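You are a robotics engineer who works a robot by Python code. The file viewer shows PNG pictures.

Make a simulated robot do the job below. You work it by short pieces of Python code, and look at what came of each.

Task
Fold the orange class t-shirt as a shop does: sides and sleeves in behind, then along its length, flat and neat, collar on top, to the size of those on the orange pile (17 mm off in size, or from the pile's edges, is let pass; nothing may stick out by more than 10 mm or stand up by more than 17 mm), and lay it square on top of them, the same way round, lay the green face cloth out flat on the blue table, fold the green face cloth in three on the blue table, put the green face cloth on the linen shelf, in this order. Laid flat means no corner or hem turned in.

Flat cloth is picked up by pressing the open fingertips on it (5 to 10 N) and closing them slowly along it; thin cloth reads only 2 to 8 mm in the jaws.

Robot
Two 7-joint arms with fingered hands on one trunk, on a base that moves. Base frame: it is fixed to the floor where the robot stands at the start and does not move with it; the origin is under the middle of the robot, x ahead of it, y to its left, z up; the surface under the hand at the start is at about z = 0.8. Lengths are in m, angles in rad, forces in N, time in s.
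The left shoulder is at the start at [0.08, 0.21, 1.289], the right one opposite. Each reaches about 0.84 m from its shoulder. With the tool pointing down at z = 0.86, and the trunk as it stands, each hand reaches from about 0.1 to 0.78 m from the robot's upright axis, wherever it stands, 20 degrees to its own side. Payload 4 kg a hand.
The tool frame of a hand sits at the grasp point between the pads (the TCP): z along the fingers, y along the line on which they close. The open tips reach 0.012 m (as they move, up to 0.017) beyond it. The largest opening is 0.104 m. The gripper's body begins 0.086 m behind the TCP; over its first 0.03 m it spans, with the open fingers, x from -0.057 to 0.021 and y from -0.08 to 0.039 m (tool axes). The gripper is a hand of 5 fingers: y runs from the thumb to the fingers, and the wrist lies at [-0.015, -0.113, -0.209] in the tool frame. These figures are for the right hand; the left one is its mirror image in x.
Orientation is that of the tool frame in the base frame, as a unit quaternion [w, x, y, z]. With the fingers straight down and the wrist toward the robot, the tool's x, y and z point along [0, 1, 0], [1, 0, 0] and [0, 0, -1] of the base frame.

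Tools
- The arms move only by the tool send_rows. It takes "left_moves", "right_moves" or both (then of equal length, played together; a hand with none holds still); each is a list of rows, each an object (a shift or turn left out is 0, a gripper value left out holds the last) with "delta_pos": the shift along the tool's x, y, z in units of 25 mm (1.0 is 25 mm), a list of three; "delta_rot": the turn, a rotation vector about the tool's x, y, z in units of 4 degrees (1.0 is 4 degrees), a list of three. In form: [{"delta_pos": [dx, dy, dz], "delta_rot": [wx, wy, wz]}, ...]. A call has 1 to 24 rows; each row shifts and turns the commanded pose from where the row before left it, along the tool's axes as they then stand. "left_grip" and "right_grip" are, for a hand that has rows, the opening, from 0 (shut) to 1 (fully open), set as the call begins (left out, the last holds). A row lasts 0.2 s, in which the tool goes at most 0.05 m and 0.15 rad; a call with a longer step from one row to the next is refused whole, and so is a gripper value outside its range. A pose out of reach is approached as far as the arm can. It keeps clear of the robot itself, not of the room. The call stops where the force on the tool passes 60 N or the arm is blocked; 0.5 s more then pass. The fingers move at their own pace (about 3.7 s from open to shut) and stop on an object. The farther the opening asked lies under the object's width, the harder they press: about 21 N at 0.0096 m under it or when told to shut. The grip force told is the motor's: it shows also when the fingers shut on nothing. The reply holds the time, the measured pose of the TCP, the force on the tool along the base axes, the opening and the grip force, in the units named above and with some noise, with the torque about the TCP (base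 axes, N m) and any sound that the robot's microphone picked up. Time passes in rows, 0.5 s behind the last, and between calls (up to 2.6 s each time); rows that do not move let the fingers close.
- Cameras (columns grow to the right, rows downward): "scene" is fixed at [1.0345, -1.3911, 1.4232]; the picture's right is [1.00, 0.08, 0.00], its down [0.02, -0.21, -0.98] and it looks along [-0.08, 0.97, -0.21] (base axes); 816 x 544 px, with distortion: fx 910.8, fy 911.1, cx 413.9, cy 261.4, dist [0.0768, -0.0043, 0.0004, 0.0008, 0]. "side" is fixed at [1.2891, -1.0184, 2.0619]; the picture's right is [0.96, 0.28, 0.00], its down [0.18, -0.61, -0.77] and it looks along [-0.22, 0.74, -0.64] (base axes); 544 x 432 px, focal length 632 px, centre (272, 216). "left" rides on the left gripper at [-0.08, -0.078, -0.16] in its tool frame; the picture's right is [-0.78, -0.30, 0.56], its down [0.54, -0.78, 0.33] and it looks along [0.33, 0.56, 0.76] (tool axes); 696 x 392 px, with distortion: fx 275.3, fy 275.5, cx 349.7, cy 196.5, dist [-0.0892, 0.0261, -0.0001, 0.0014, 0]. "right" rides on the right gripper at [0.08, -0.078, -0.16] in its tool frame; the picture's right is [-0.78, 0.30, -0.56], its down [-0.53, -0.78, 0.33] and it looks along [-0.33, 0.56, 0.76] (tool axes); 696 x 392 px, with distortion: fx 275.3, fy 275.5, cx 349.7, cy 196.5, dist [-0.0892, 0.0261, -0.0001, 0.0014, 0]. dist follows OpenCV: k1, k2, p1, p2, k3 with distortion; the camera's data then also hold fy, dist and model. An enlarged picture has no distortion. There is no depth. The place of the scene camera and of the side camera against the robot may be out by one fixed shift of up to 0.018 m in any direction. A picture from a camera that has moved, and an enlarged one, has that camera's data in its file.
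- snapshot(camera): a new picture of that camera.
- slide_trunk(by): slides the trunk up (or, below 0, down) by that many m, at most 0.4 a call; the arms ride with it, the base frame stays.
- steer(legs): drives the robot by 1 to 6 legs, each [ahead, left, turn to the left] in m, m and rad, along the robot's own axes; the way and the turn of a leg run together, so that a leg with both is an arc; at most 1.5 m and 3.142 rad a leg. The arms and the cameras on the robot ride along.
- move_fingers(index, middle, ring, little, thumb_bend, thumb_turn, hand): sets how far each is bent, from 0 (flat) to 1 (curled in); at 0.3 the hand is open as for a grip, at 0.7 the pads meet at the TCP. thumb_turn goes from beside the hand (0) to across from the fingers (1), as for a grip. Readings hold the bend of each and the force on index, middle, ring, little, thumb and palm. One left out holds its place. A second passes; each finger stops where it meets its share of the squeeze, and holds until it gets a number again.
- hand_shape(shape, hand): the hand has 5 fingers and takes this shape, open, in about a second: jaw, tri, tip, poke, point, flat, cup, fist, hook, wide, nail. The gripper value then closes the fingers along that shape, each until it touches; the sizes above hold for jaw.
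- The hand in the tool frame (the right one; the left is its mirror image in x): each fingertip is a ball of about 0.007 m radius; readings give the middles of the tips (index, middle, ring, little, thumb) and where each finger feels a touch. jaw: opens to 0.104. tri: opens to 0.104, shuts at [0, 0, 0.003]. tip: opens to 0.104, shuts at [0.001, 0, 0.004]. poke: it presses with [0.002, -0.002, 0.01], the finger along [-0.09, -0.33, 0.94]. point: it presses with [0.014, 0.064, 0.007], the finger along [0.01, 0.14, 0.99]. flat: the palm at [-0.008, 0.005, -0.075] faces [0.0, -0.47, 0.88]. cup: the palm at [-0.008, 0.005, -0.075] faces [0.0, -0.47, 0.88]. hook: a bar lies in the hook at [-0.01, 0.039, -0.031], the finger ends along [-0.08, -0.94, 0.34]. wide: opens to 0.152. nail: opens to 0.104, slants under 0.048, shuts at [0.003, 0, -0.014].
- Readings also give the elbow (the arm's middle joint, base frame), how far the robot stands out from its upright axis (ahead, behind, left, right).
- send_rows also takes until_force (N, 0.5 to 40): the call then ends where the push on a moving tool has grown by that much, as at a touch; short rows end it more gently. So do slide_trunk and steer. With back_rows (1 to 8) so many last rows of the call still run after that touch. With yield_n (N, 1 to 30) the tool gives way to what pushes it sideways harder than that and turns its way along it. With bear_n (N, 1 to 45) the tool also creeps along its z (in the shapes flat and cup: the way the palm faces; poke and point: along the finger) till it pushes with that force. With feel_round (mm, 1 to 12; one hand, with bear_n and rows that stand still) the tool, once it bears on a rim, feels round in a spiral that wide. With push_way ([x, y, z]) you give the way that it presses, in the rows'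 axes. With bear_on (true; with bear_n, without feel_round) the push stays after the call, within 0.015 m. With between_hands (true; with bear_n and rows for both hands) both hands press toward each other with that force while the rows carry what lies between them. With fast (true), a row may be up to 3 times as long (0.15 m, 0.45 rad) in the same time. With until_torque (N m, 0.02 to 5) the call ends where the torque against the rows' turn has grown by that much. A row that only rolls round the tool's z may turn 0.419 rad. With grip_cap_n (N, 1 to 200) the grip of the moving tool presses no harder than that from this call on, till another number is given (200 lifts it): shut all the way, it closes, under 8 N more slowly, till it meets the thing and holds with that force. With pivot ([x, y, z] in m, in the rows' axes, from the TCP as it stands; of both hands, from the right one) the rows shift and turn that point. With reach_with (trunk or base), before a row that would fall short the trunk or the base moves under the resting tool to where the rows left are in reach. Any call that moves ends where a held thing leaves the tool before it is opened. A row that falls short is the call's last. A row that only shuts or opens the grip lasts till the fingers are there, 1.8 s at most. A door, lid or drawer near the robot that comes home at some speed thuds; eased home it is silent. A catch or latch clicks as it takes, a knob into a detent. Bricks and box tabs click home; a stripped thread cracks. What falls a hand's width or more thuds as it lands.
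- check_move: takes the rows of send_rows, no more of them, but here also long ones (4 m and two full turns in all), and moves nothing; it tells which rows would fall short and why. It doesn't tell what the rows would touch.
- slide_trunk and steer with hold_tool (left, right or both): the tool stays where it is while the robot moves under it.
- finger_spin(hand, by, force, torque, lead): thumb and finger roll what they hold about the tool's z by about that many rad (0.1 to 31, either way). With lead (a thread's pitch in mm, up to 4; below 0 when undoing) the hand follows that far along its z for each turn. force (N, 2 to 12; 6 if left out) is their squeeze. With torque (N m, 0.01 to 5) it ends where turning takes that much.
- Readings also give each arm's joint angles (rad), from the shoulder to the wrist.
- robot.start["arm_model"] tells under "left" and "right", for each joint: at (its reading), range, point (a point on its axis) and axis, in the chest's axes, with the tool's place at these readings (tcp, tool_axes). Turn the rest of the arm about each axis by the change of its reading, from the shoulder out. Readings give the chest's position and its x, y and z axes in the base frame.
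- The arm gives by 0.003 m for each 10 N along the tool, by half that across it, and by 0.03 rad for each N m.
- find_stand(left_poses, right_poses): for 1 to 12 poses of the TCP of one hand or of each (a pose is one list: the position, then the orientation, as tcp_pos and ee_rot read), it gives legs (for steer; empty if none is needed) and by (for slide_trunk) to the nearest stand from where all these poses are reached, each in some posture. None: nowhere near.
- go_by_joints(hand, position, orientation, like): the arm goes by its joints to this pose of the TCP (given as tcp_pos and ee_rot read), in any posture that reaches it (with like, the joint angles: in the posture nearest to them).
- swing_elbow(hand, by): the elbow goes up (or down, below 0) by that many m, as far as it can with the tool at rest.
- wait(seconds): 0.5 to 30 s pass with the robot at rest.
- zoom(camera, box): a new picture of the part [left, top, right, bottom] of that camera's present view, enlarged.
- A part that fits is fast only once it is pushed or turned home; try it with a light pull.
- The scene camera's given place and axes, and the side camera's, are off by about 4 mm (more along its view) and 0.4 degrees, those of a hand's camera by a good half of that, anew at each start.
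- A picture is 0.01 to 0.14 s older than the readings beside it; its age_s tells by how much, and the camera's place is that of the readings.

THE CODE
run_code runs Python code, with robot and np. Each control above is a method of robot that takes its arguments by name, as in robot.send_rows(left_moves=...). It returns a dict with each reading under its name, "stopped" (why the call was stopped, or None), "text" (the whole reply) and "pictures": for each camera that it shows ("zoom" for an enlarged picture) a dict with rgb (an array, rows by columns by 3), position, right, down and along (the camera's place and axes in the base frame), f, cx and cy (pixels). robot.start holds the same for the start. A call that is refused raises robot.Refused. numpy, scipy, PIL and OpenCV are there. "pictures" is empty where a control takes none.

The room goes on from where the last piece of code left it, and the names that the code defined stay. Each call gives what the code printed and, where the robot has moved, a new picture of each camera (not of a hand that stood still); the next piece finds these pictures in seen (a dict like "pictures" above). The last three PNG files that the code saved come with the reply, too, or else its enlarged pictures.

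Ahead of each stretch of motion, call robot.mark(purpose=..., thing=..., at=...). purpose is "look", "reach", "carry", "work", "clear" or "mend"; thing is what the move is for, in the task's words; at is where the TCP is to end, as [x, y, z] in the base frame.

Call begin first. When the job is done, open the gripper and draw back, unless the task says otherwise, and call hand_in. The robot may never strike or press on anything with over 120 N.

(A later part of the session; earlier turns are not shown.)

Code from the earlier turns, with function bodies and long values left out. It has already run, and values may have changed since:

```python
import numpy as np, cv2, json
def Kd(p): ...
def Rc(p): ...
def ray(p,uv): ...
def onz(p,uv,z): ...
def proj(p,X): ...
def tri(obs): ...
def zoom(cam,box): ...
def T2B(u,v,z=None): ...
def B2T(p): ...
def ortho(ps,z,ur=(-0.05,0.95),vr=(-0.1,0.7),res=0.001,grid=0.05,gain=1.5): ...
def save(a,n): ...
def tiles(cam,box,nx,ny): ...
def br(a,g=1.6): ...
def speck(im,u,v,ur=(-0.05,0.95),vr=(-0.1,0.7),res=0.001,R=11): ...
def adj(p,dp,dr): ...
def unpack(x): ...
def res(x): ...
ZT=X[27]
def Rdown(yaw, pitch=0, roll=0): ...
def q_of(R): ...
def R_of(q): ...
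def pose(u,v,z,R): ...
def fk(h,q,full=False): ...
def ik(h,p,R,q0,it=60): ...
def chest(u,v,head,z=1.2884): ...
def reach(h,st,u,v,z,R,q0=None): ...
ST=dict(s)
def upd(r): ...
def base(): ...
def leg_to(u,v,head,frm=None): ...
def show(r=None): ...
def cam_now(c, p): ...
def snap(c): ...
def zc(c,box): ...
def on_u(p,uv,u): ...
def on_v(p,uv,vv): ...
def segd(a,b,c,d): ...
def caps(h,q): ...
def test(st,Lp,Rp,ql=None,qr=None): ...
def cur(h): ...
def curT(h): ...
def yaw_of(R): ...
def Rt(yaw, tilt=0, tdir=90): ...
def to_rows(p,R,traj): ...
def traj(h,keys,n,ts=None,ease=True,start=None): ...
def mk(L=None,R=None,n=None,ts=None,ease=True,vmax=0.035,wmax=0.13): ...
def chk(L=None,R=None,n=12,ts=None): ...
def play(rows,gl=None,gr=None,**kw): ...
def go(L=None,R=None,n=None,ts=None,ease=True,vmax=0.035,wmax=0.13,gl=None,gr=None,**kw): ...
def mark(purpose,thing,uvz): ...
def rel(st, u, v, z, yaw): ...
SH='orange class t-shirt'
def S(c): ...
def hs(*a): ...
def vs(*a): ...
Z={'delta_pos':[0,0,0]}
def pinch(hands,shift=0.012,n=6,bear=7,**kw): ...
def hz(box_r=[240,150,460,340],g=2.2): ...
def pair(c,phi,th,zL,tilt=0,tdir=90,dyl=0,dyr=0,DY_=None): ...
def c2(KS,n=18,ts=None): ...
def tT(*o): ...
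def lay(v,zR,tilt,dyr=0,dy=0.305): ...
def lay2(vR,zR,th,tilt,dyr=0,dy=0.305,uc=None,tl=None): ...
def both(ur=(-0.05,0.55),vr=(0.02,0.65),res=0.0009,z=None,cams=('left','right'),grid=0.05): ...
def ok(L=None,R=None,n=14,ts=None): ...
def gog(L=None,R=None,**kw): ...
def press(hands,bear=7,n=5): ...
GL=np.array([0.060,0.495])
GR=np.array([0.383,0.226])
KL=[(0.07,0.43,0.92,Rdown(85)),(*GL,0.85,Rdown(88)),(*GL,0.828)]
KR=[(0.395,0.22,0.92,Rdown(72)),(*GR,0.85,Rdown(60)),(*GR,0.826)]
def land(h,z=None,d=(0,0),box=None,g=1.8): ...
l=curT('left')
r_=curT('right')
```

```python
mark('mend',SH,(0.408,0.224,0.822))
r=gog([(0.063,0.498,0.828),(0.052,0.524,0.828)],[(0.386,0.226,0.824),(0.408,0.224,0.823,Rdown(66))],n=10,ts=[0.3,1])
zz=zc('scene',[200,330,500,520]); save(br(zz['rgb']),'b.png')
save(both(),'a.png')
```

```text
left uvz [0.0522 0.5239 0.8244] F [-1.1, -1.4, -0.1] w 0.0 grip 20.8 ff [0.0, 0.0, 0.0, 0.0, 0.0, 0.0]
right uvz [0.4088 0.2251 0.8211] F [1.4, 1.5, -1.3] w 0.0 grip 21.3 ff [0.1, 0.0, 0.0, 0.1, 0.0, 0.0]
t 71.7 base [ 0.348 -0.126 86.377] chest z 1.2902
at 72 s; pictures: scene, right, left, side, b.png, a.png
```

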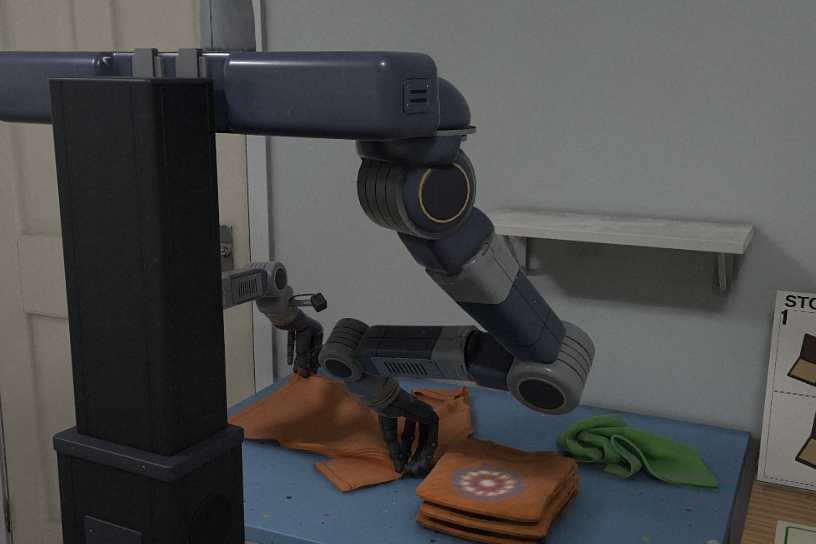

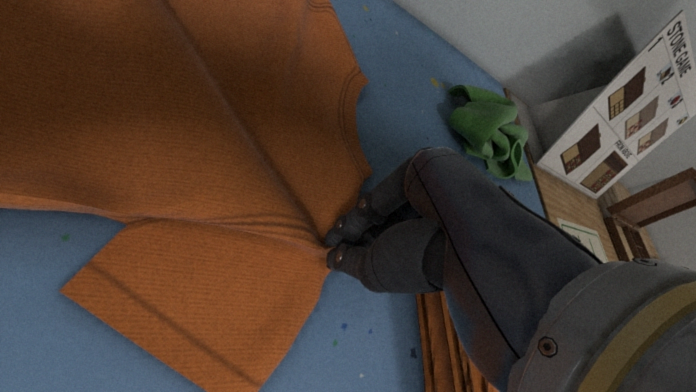

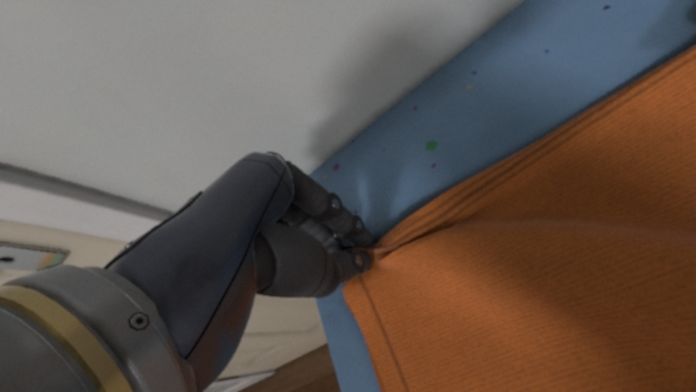

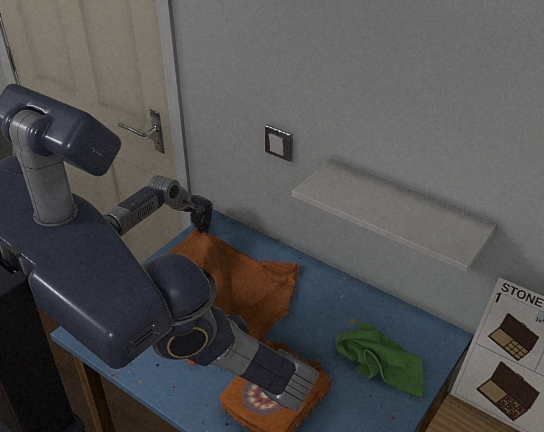

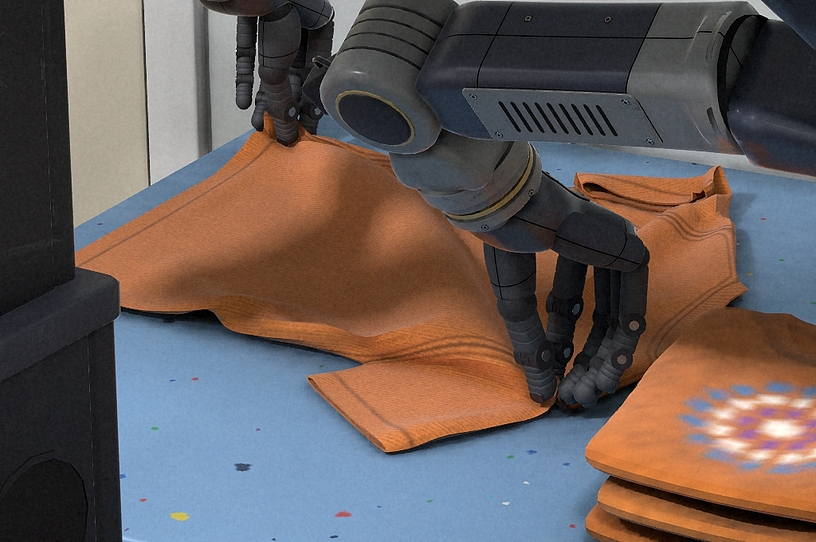

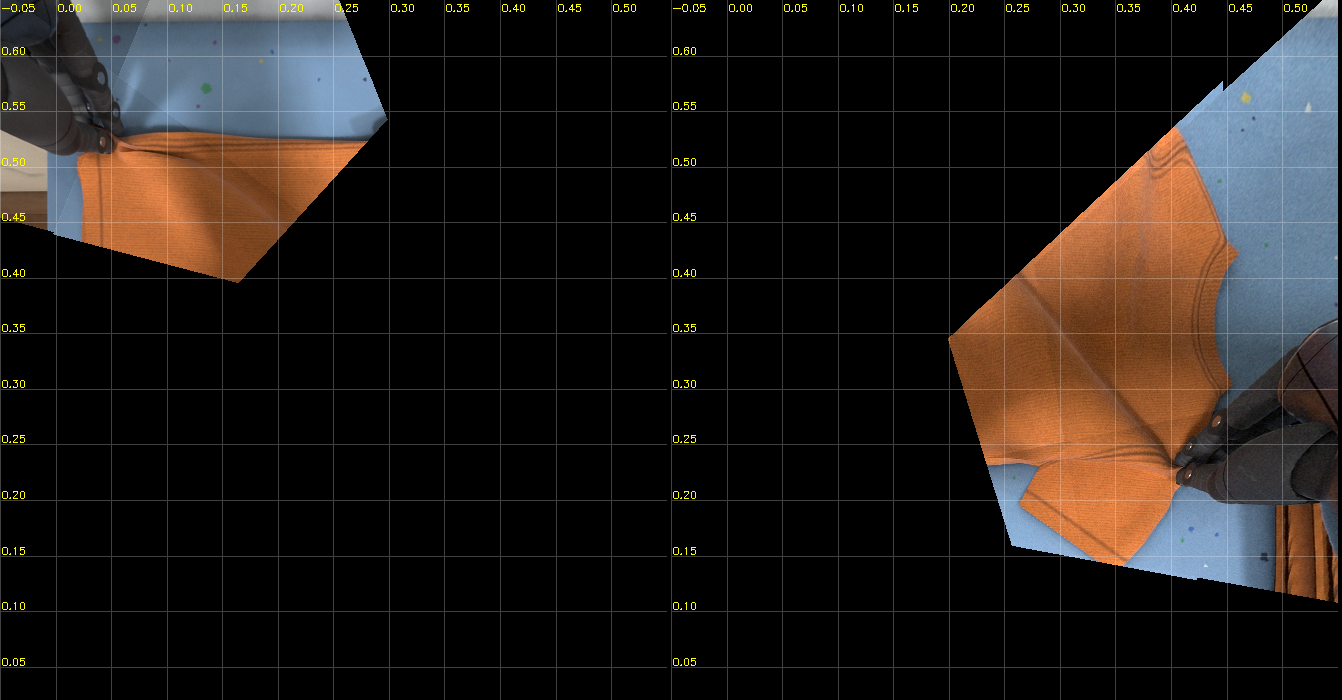

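```python
mark('mend',SH,(0.409,0.225,0.814))
go(R=[(0.409,0.226,0.8135)],n=2)
r=upd(robot.send_rows(right_moves=[Z]*7,right_grip=0.30,bear_n=3)); show(r)
mark('reach',SH,(0.40,0.30,1.0))
r=gog(R=[(0.407,0.228,0.86,Rdown(68)),(0.40,0.30,1.0,Rdown(110))],ts=[0.3,1])
zz=zc('scene',[200,330,500,520]); save(br(zz['rgb']),'b.png')
save(both(ur=(-0.02,0.5),vr=(0.1,0.64),res=0.00055,cams=('right',)),'a.png')
```

```text
left uvz [0.0524 0.5237 0.8244] F [-1.0, -1.2, -0.2] w 0.0 grip 20.8 ff [0.0, 0.1, 0.0, 0.1, 0.0, 0.1]
right uvz [0.4092 0.226  0.8129] F [0.8, 0.7, 2.8] w 0.0266 grip 0.5 ff [0.0, 0.0, 0.1, 0.0, 0.0, 0.1]
t 75.3 base [ 0.348 -0.126 86.377] chest z 1.2902
left uvz [0.0526 0.5237 0.8244] F [-1.4, -0.9, 0.0] w 0.0 grip 20.9 ff [0.1, 0.1, 0.0, 0.0, 0.1, 0.1]
right uvz [0.3999 0.2998 0.9986] F [-0.6, 1.2, 0.2] w 0.0301 grip 0.1 ff [0.0, 0.0, 0.1, 0.0, 0.0, 0.0]
t 78.4 base [ 0.348 -0.126 86.377] chest z 1.2909
at 78 s; pictures: scene, right, side, b.png, a.png
```

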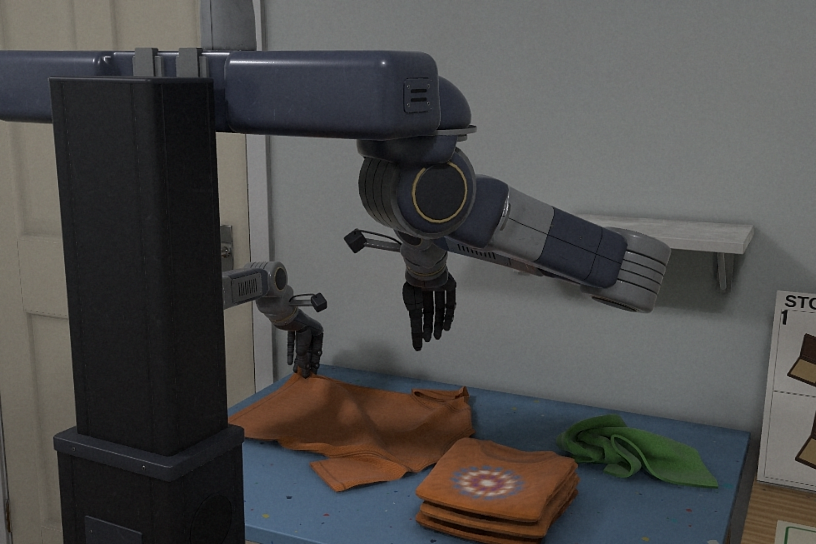

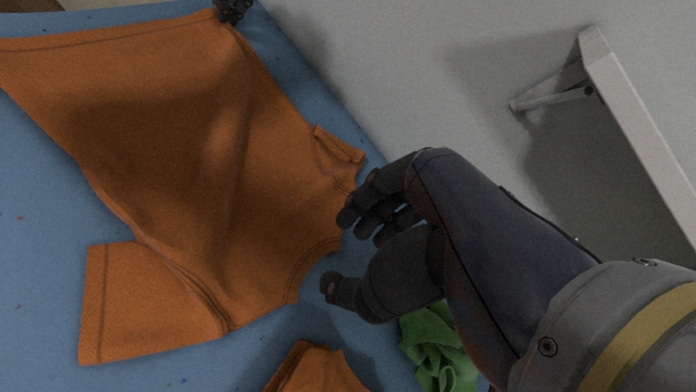

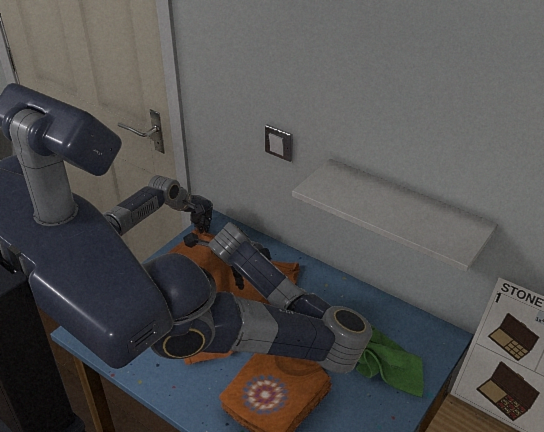

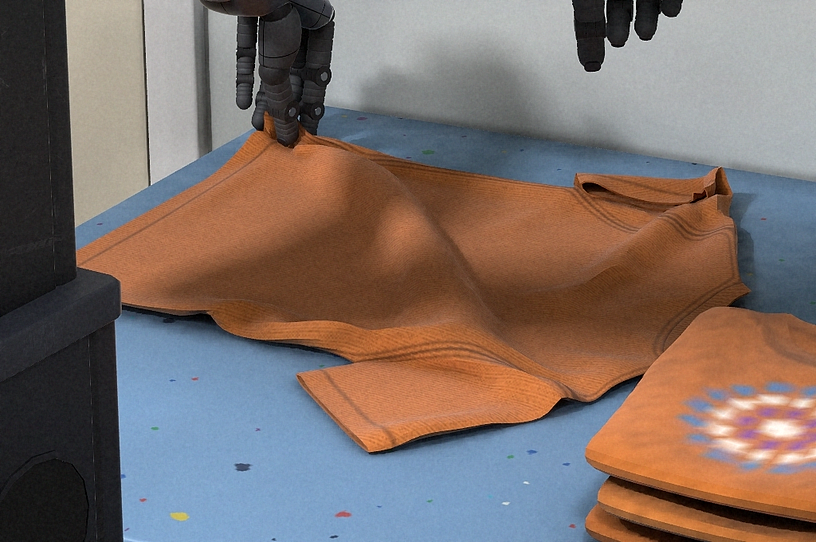

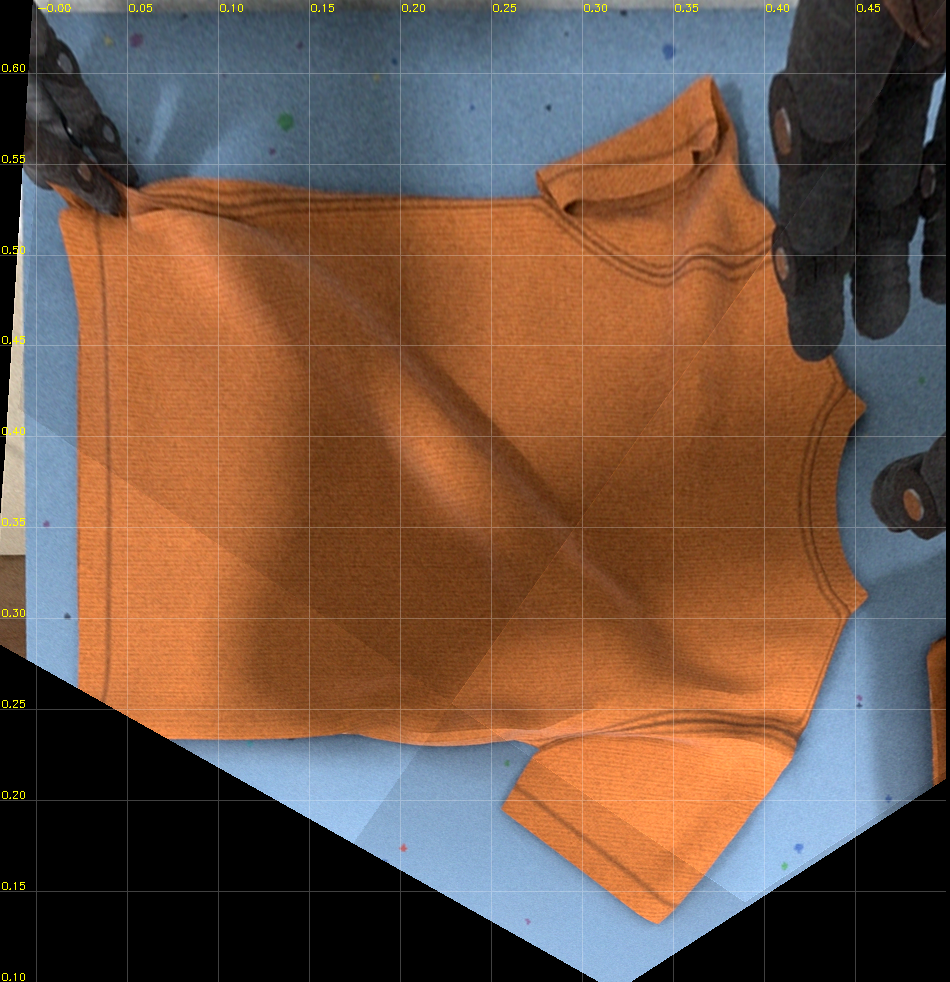

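```python
GR=np.array([0.338,0.556])
KR=[(0.355,0.50,0.89,Rt(118,16,120)),(GR[0]+0.004,GR[1]-0.006,0.85,Rt(120,20,120))]
print(ok(R=KR+[(*GR,0.818)]))
mark('reach',SH,(*GR,0.82))
r=gog(R=KR,ts=[0.7,1],gr=0.42)
a=zc('scene',[380,340,500,430]); b=zc('side',[260,230,340,300]); c=zc('right',[240,150,440,330])
save(vs(hs(br(a['rgb']),br(b['rgb'])),hs(br(c['rgb'],2.2),land('right',z=0.81,d=(-0.004,0.006),g=2.2))),'a.png')
```

```text
True
left uvz [0.0523 0.5238 0.8242] F [-1.3, -1.0, -0.2] w 0.0 grip 21.0 ff [0.0, 0.0, 0.1, 0.0, 0.0, 0.1]
right uvz [0.3427 0.5509 0.8492] F [0.2, 1.8, 0.4] w 0.0413 grip 0.1 ff [0.1, 0.1, 0.0, 0.1, 0.1, 0.1]
t 81.3 base [ 0.348 -0.126 86.377] chest z 1.2905
at 81 s; pictures: scene, right, side, a.png
```

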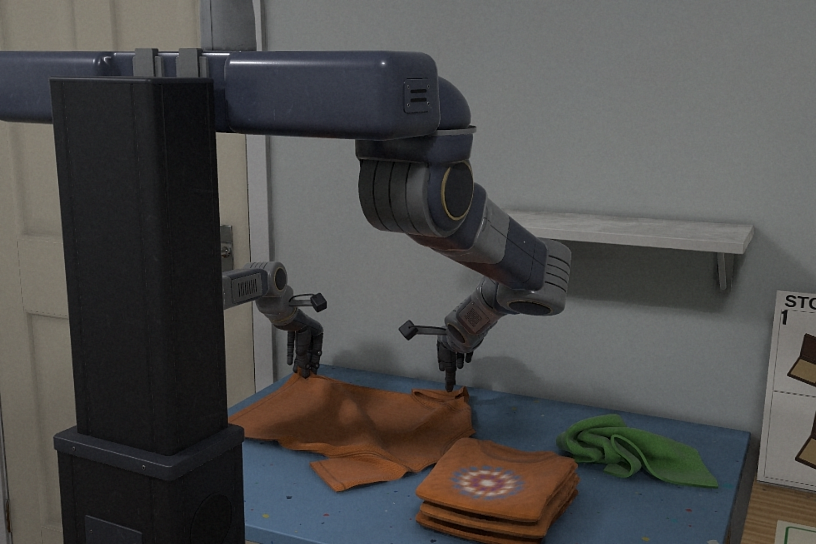

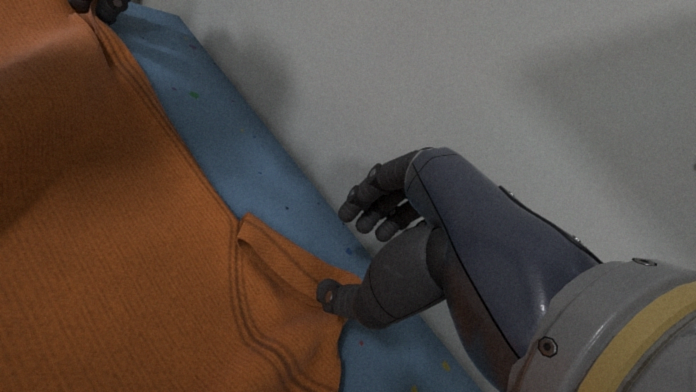

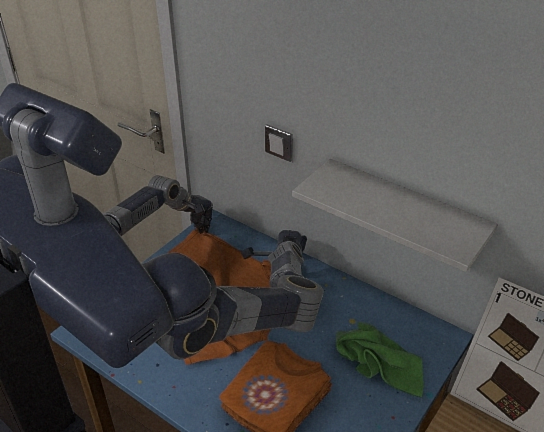

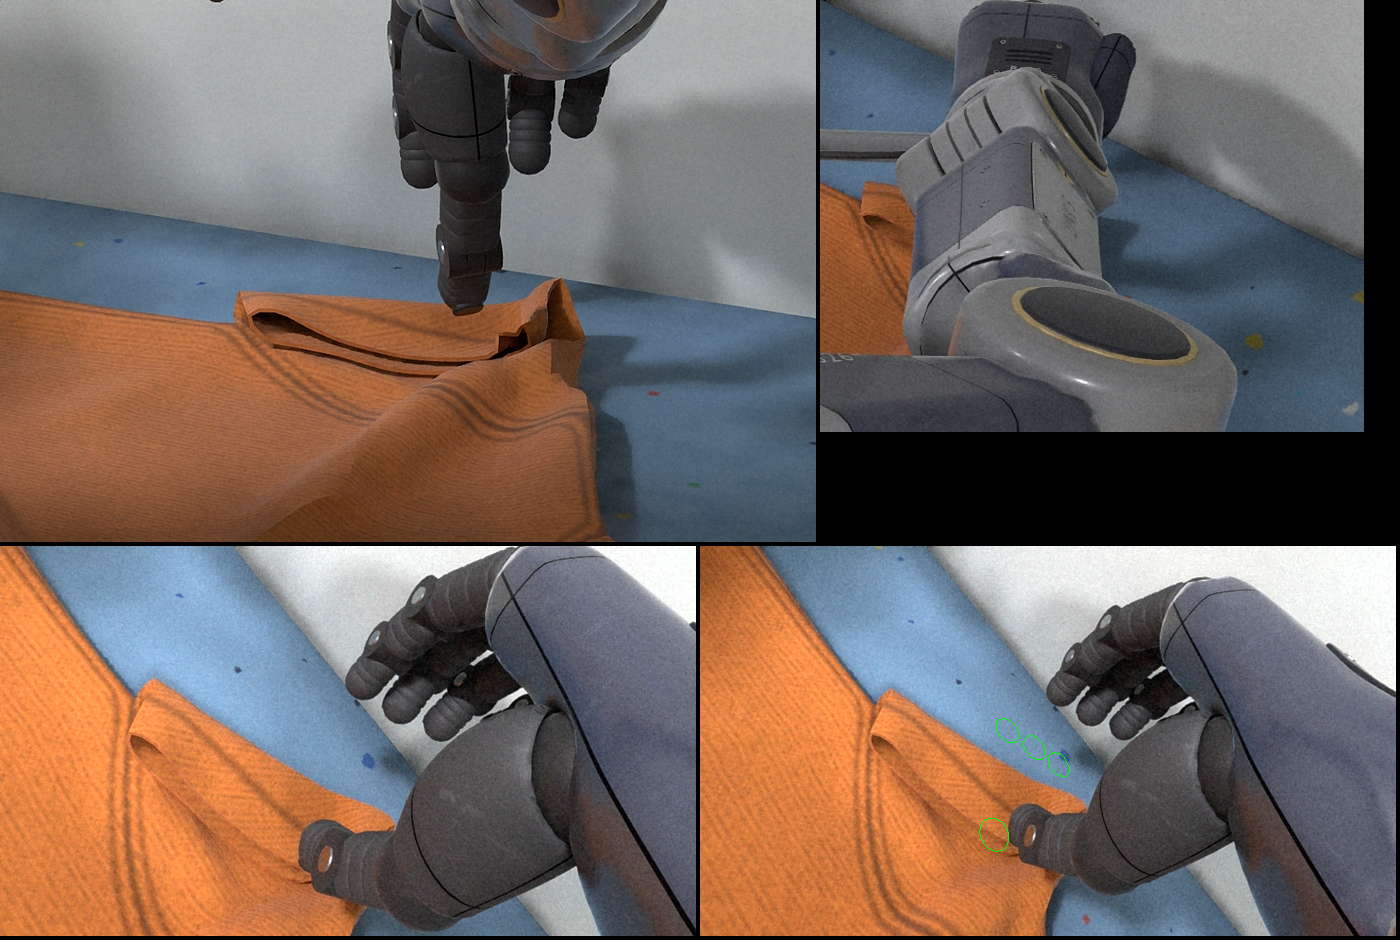

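```python
G=(0.331,0.560)
for tl in(12,15,18,20):
    if ok(R=[(*G,0.826,Rt(120,tl,120)),(*G,0.812)],n=4): break
print('tilt',tl)
go(R=[(*G,0.83,Rt(120,tl,120))],n=4); press(['right'],5,n=6)
save(land('right',z=0.81,g=2.2),'a.png')
```

```text
tilt 12
left uvz [0.0521 0.523  0.8247] F [-2.2, -0.9, -0.1] w 0.0 grip 20.8 ff [0.0, 0.2, 0.0, 0.0, 0.0, 0.1]
right uvz [0.3294 0.5624 0.821 ] F [0.9, 0.0, 5.0] w 0.0419 grip 0.0 ff [0.0, 0.0, 0.1, 0.0, 0.0, 0.1]
t 85.9 base [ 0.348 -0.126 86.377] chest z 1.2907
at 86 s; pictures: scene, right, side, a.png
```

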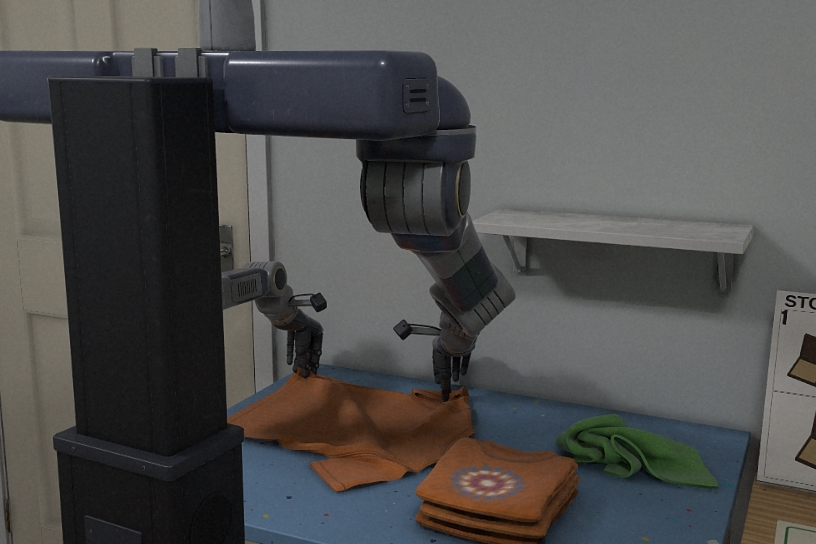

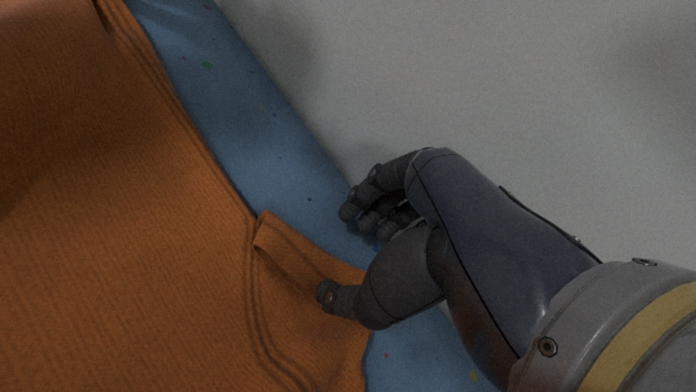

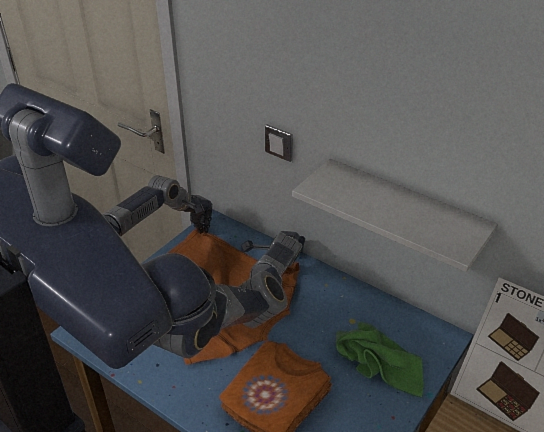

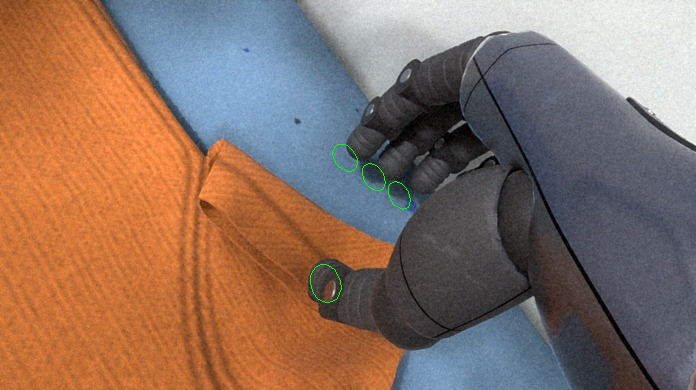

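```python
mark('work',SH,(0.33,0.56,0.816))
r=upd(robot.send_rows(right_moves=[{'delta_pos':[0,-0.012,0.028]}]*7+[Z]*3,right_grip=0.0,bear_n=5)); show(r)
a=br(zoom('right',[240,150,440,330])['rgb'],2.2)
r=gog([(0.052,0.516,0.84,Rt(88,5)),(0.052,0.495,0.858,Rt(89,12))],[(0.332,0.552,0.85,Rt(117,13,115)),(0.334,0.515,0.89,Rt(105,16,100))],n=8)
b=br(zoom('right',[160,130,440,340])['rgb'],2.2); c=br(zoom('scene',[260,310,500,470])['rgb'])
save(vs(hs(a,b),c),'a.png')
```

```text
left uvz [0.0521 0.5235 0.8246] F [-1.4, 0.1, -0.4] w 0.0 grip 20.7 ff [0.1, 0.1, 0.0, 0.0, 0.0, 0.0]
right uvz [0.3293 0.5627 0.8143] F [0.6, 2.9, 4.8] w 0.0 grip 20.8 ff [0.0, 0.0, 0.1, 0.0, 0.1, 0.1]
t 90.2 base [ 0.348 -0.126 86.377] chest z 1.2905
left uvz [0.0522 0.4953 0.8577] F [-0.5, 0.8, -0.3] w 0.0 grip 21.0 ff [0.0, 0.0, 0.1, 0.0, 0.0, 0.0]
right uvz [0.3339 0.5134 0.8872] F [2.3, 3.5, 3.2] w 0.0 grip 3.3 ff [0.0, 0.0, 0.0, 0.0, 0.1, 0.0]
t 93.0 base [ 0.348 -0.126 86.377] chest z 1.2901
at 93 s; pictures: scene, right, left, side, a.png
```

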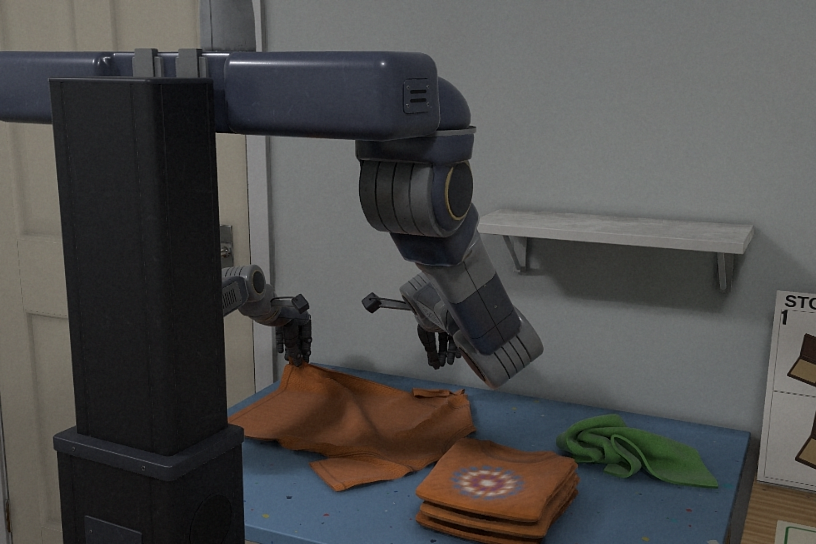

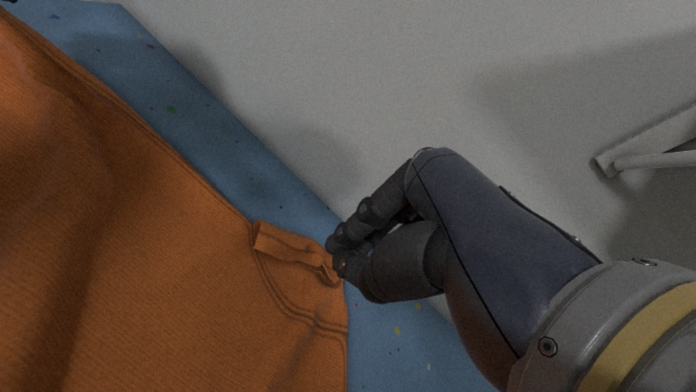

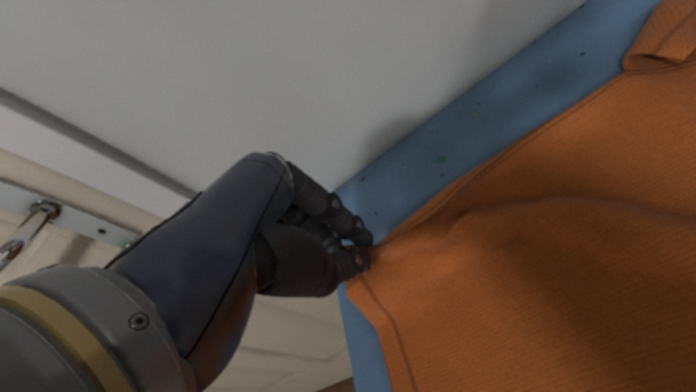

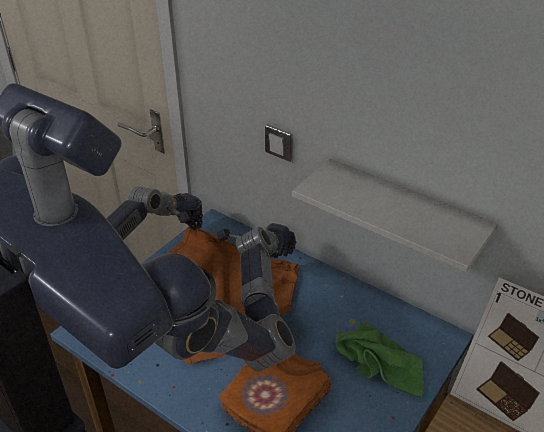

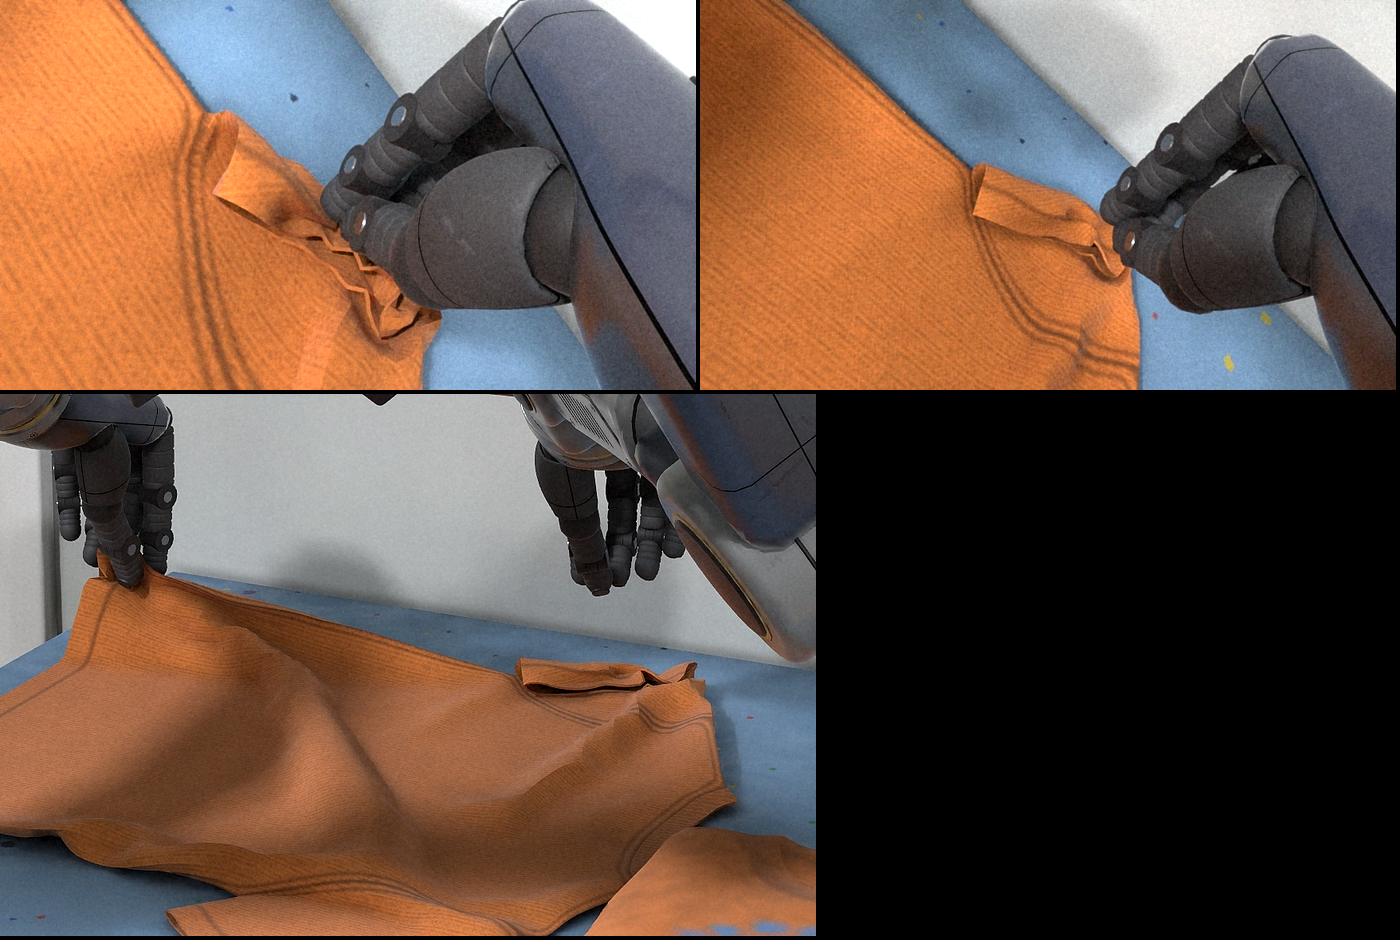

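```python
print(B2T(np.array(ST['right_elbow'])),ST['right_joint angles'],ST['right_fingertips'],ST['right_bend'])
a=zc('scene',[395,370,490,430]); c=zc('right',[230,190,370,310])
save(vs(hs(br(a['rgb']),br(c['rgb'],2.3)),both(ur=(0.2,0.48),vr=(0.42,0.65),res=0.0004,cams=('right','scene'),grid=0.02,z=0.808)),'a.png')
```

```text
[0.5907 0.1321 1.062 ] [-0.005, 0.747, -0.962, 1.007, 0.021, -0.728, 0.716] [[0.0071, 0.0019, 0.0031], [-0.0103, 0.0034, 0.0044], [-0.0283, 0.0024, -0.0003], [-0.0415, 0.0047, -0.0113], [-0.0019, -0.0059, 0.0022]] [0.7, 0.71, 0.71, 0.71, 0.71, 1.0]
at 93 s; pictures: a.png
```

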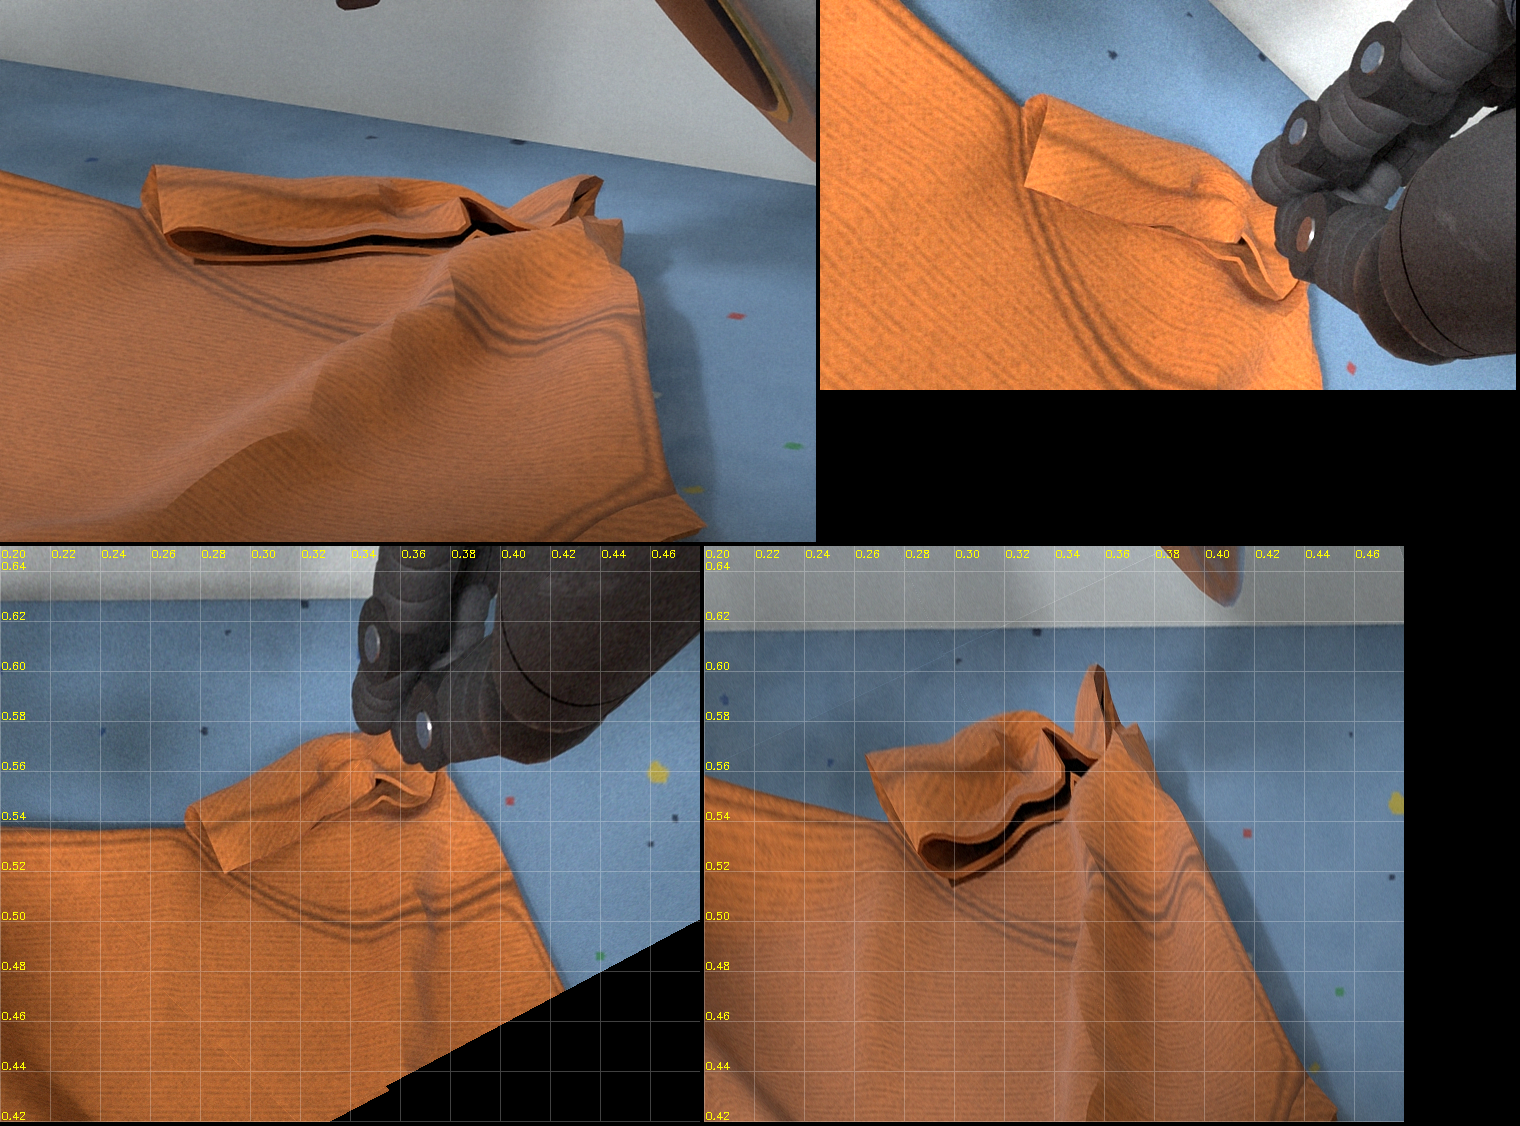

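```python
mark('mend',SH,(0.32,0.56,0.814))
r=upd(robot.steer(legs=[leg_to(0.375,-0.07,92)],hold_tool='both')); show(r); print(r['text'][-60:])
G=(0.3205,0.5605)
r=gog(R=[(0.322,0.553,0.855,Rt(97,2,95)),(*G,0.832,Rt(95,-3,95))],gr=0.32,n=7)
save(hs(land('right',z=0.807,g=2.2),br(zoom('side',[255,225,335,290])['rgb'])),'a.png')
```

```text
left uvz [0.0516 0.4951 0.8576] F [-1.9, 1.6, -0.5] w 0.0 grip 21.2 ff [0.0, 0.0, 0.0, 0.0, 0.0, 0.1]
right uvz [0.3338 0.5131 0.8875] F [-1.2, 3.6, 0.1] w 0.0 grip 2.7 ff [0.0, 0.1, 0.0, 0.1, 0.0, 0.1]
t 95.1 base [ 0.377 -0.076 91.762] chest z 1.2901
5, -0.0022], [-0.9495, 0.3138, -0.0007], [0.0, 0.0023, 1.0]]
left uvz [0.0515 0.4955 0.8573] F [-1.7, 1.2, -0.5] w 0.0 grip 21.7 ff [0.0, 0.0, 0.0, 0.1, 0.0, 0.0]
right uvz [0.3203 0.5611 0.8321] F [-0.9, -1.0, 0.4] w 0.0336 grip 0.0 ff [0.1, 0.1, 0.0, 0.0, 0.0, 0.0]
t 96.8 base [ 0.377 -0.076 91.762] chest z 1.2901
at 97 s; pictures: scene, right, side, a.png
```

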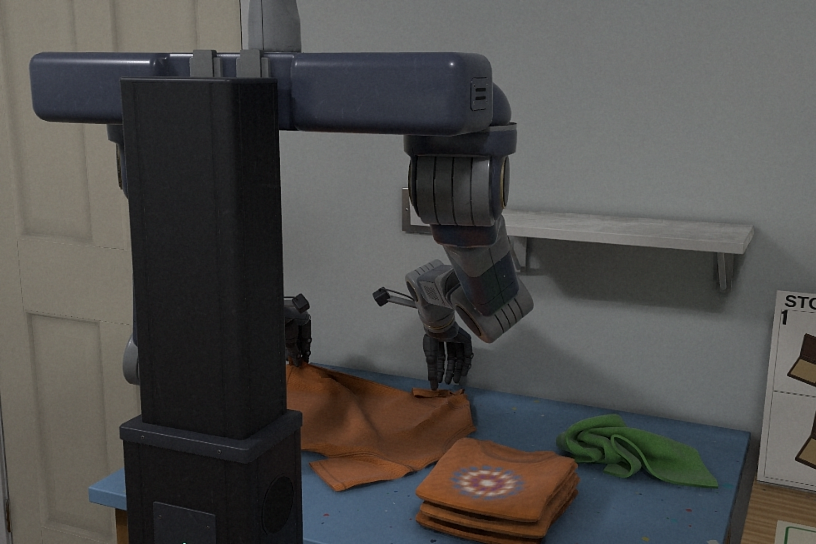

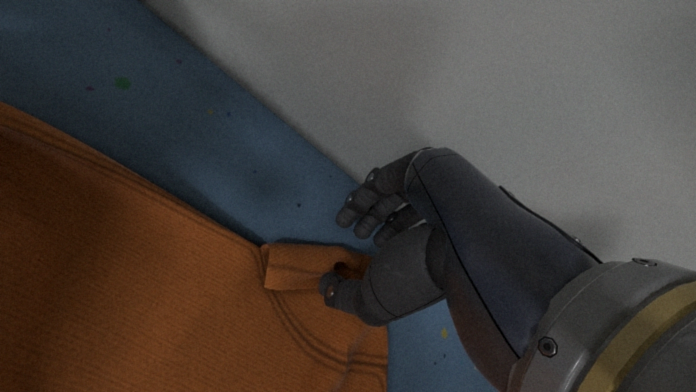

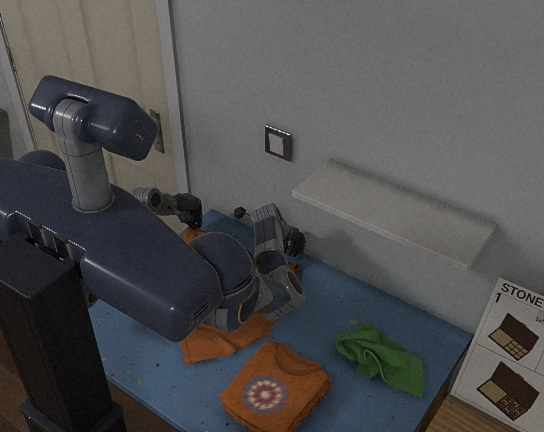

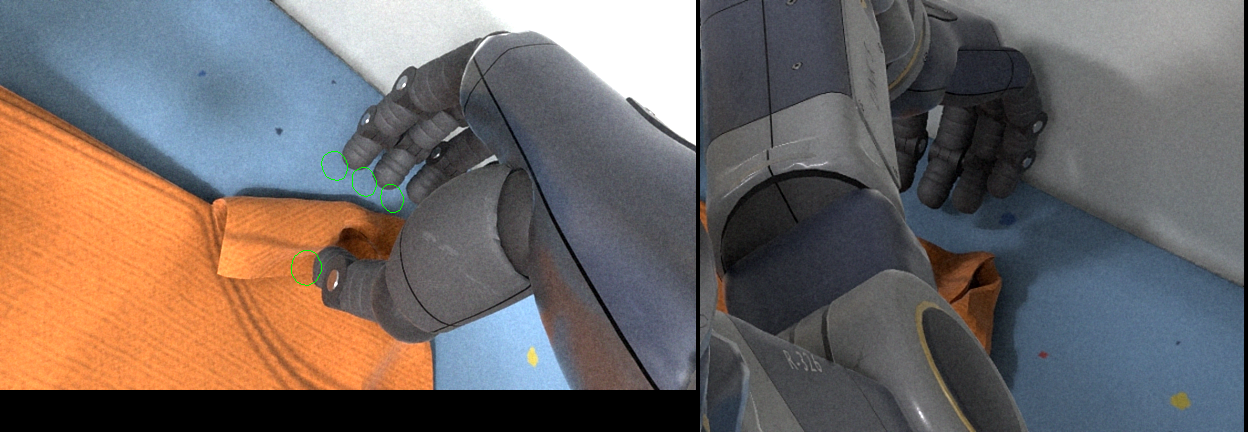

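```python
go(R=[(0.321,0.5605,0.818)],n=3); press(['right'],8,n=5)
pinch(['right'],shift=-0.013,n=6,bear=8); print(ST['right_fingertips'])
a=br(zoom('right',[240,150,440,330])['rgb'],2.4)
r=gog(R=[(0.322,0.546,0.83),(0.324,0.533,0.852,Rt(92,3,95))],n=5); print(ST['right_fingertips'])
b=br(zoom('right',[160,130,440,340])['rgb'],2.4); c=br(zoom('scene',[300,310,500,443])['rgb'])
save(vs(hs(a,b),c),'a.png')
```

```text
left uvz [0.0517 0.495  0.8576] F [-1.5, 1.4, -0.4] w 0.0 grip 21.4 ff [0.1, 0.1, 0.1, 0.0, 0.0, 0.0]
right uvz [0.32   0.5614 0.8126] F [1.4, 1.8, 7.3] w 0.0344 grip 0.0 ff [4.5, 0.6, 0.0, 0.0, 0.1, 0.0]
t 99.2 base [ 0.377 -0.076 91.762] chest z 1.2902
left uvz [0.0514 0.4951 0.8577] F [-1.5, 1.3, -0.1] w 0.0 grip 20.5 ff [0.0, 0.0, 0.0, 0.1, 0.0, 0.1]
right uvz [0.32   0.5478 0.8135] F [1.7, 1.8, 8.2] w 0.0 grip 21.0 ff [0.1, 0.0, 0.0, 0.0, 0.0, 0.0]
t 101.5 base [ 0.377 -0.076 91.762] chest z 1.2901
[[0.0047, 0.0052, 0.005], [-0.0127, 0.0024, 0.005], [-0.028, -0.0008, -0.0003], [-0.0433, 0.0017, -0.0118], [-0.0009, -0.0087, 0.0037]]
left uvz [0.0516 0.4953 0.8576] F [-2.1, 1.2, -0.1] w 0.0 grip 21.1 ff [0.0, 0.0, 0.1, 0.0, 0.1, 0.0]
right uvz [0.3262 0.5319 0.8475] F [0.0, 1.1, -0.1] w 0.0 grip 21.0 ff [0.1, 0.0, 0.0, 0.1, 0.1, 0.1]
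t 103.0 base [ 0.377 -0.076 91.762] chest z 1.2901
[[0.0079, 0.0061, 0.005], [-0.0128, 0.0008, 0.0046], [-0.028, -0.0008, -0.0003], [-0.042, 0.0019, -0.0128], [0.0009, -0.0077, 0.0029]]
at 103 s; pictures: scene, right, side, a.png
```

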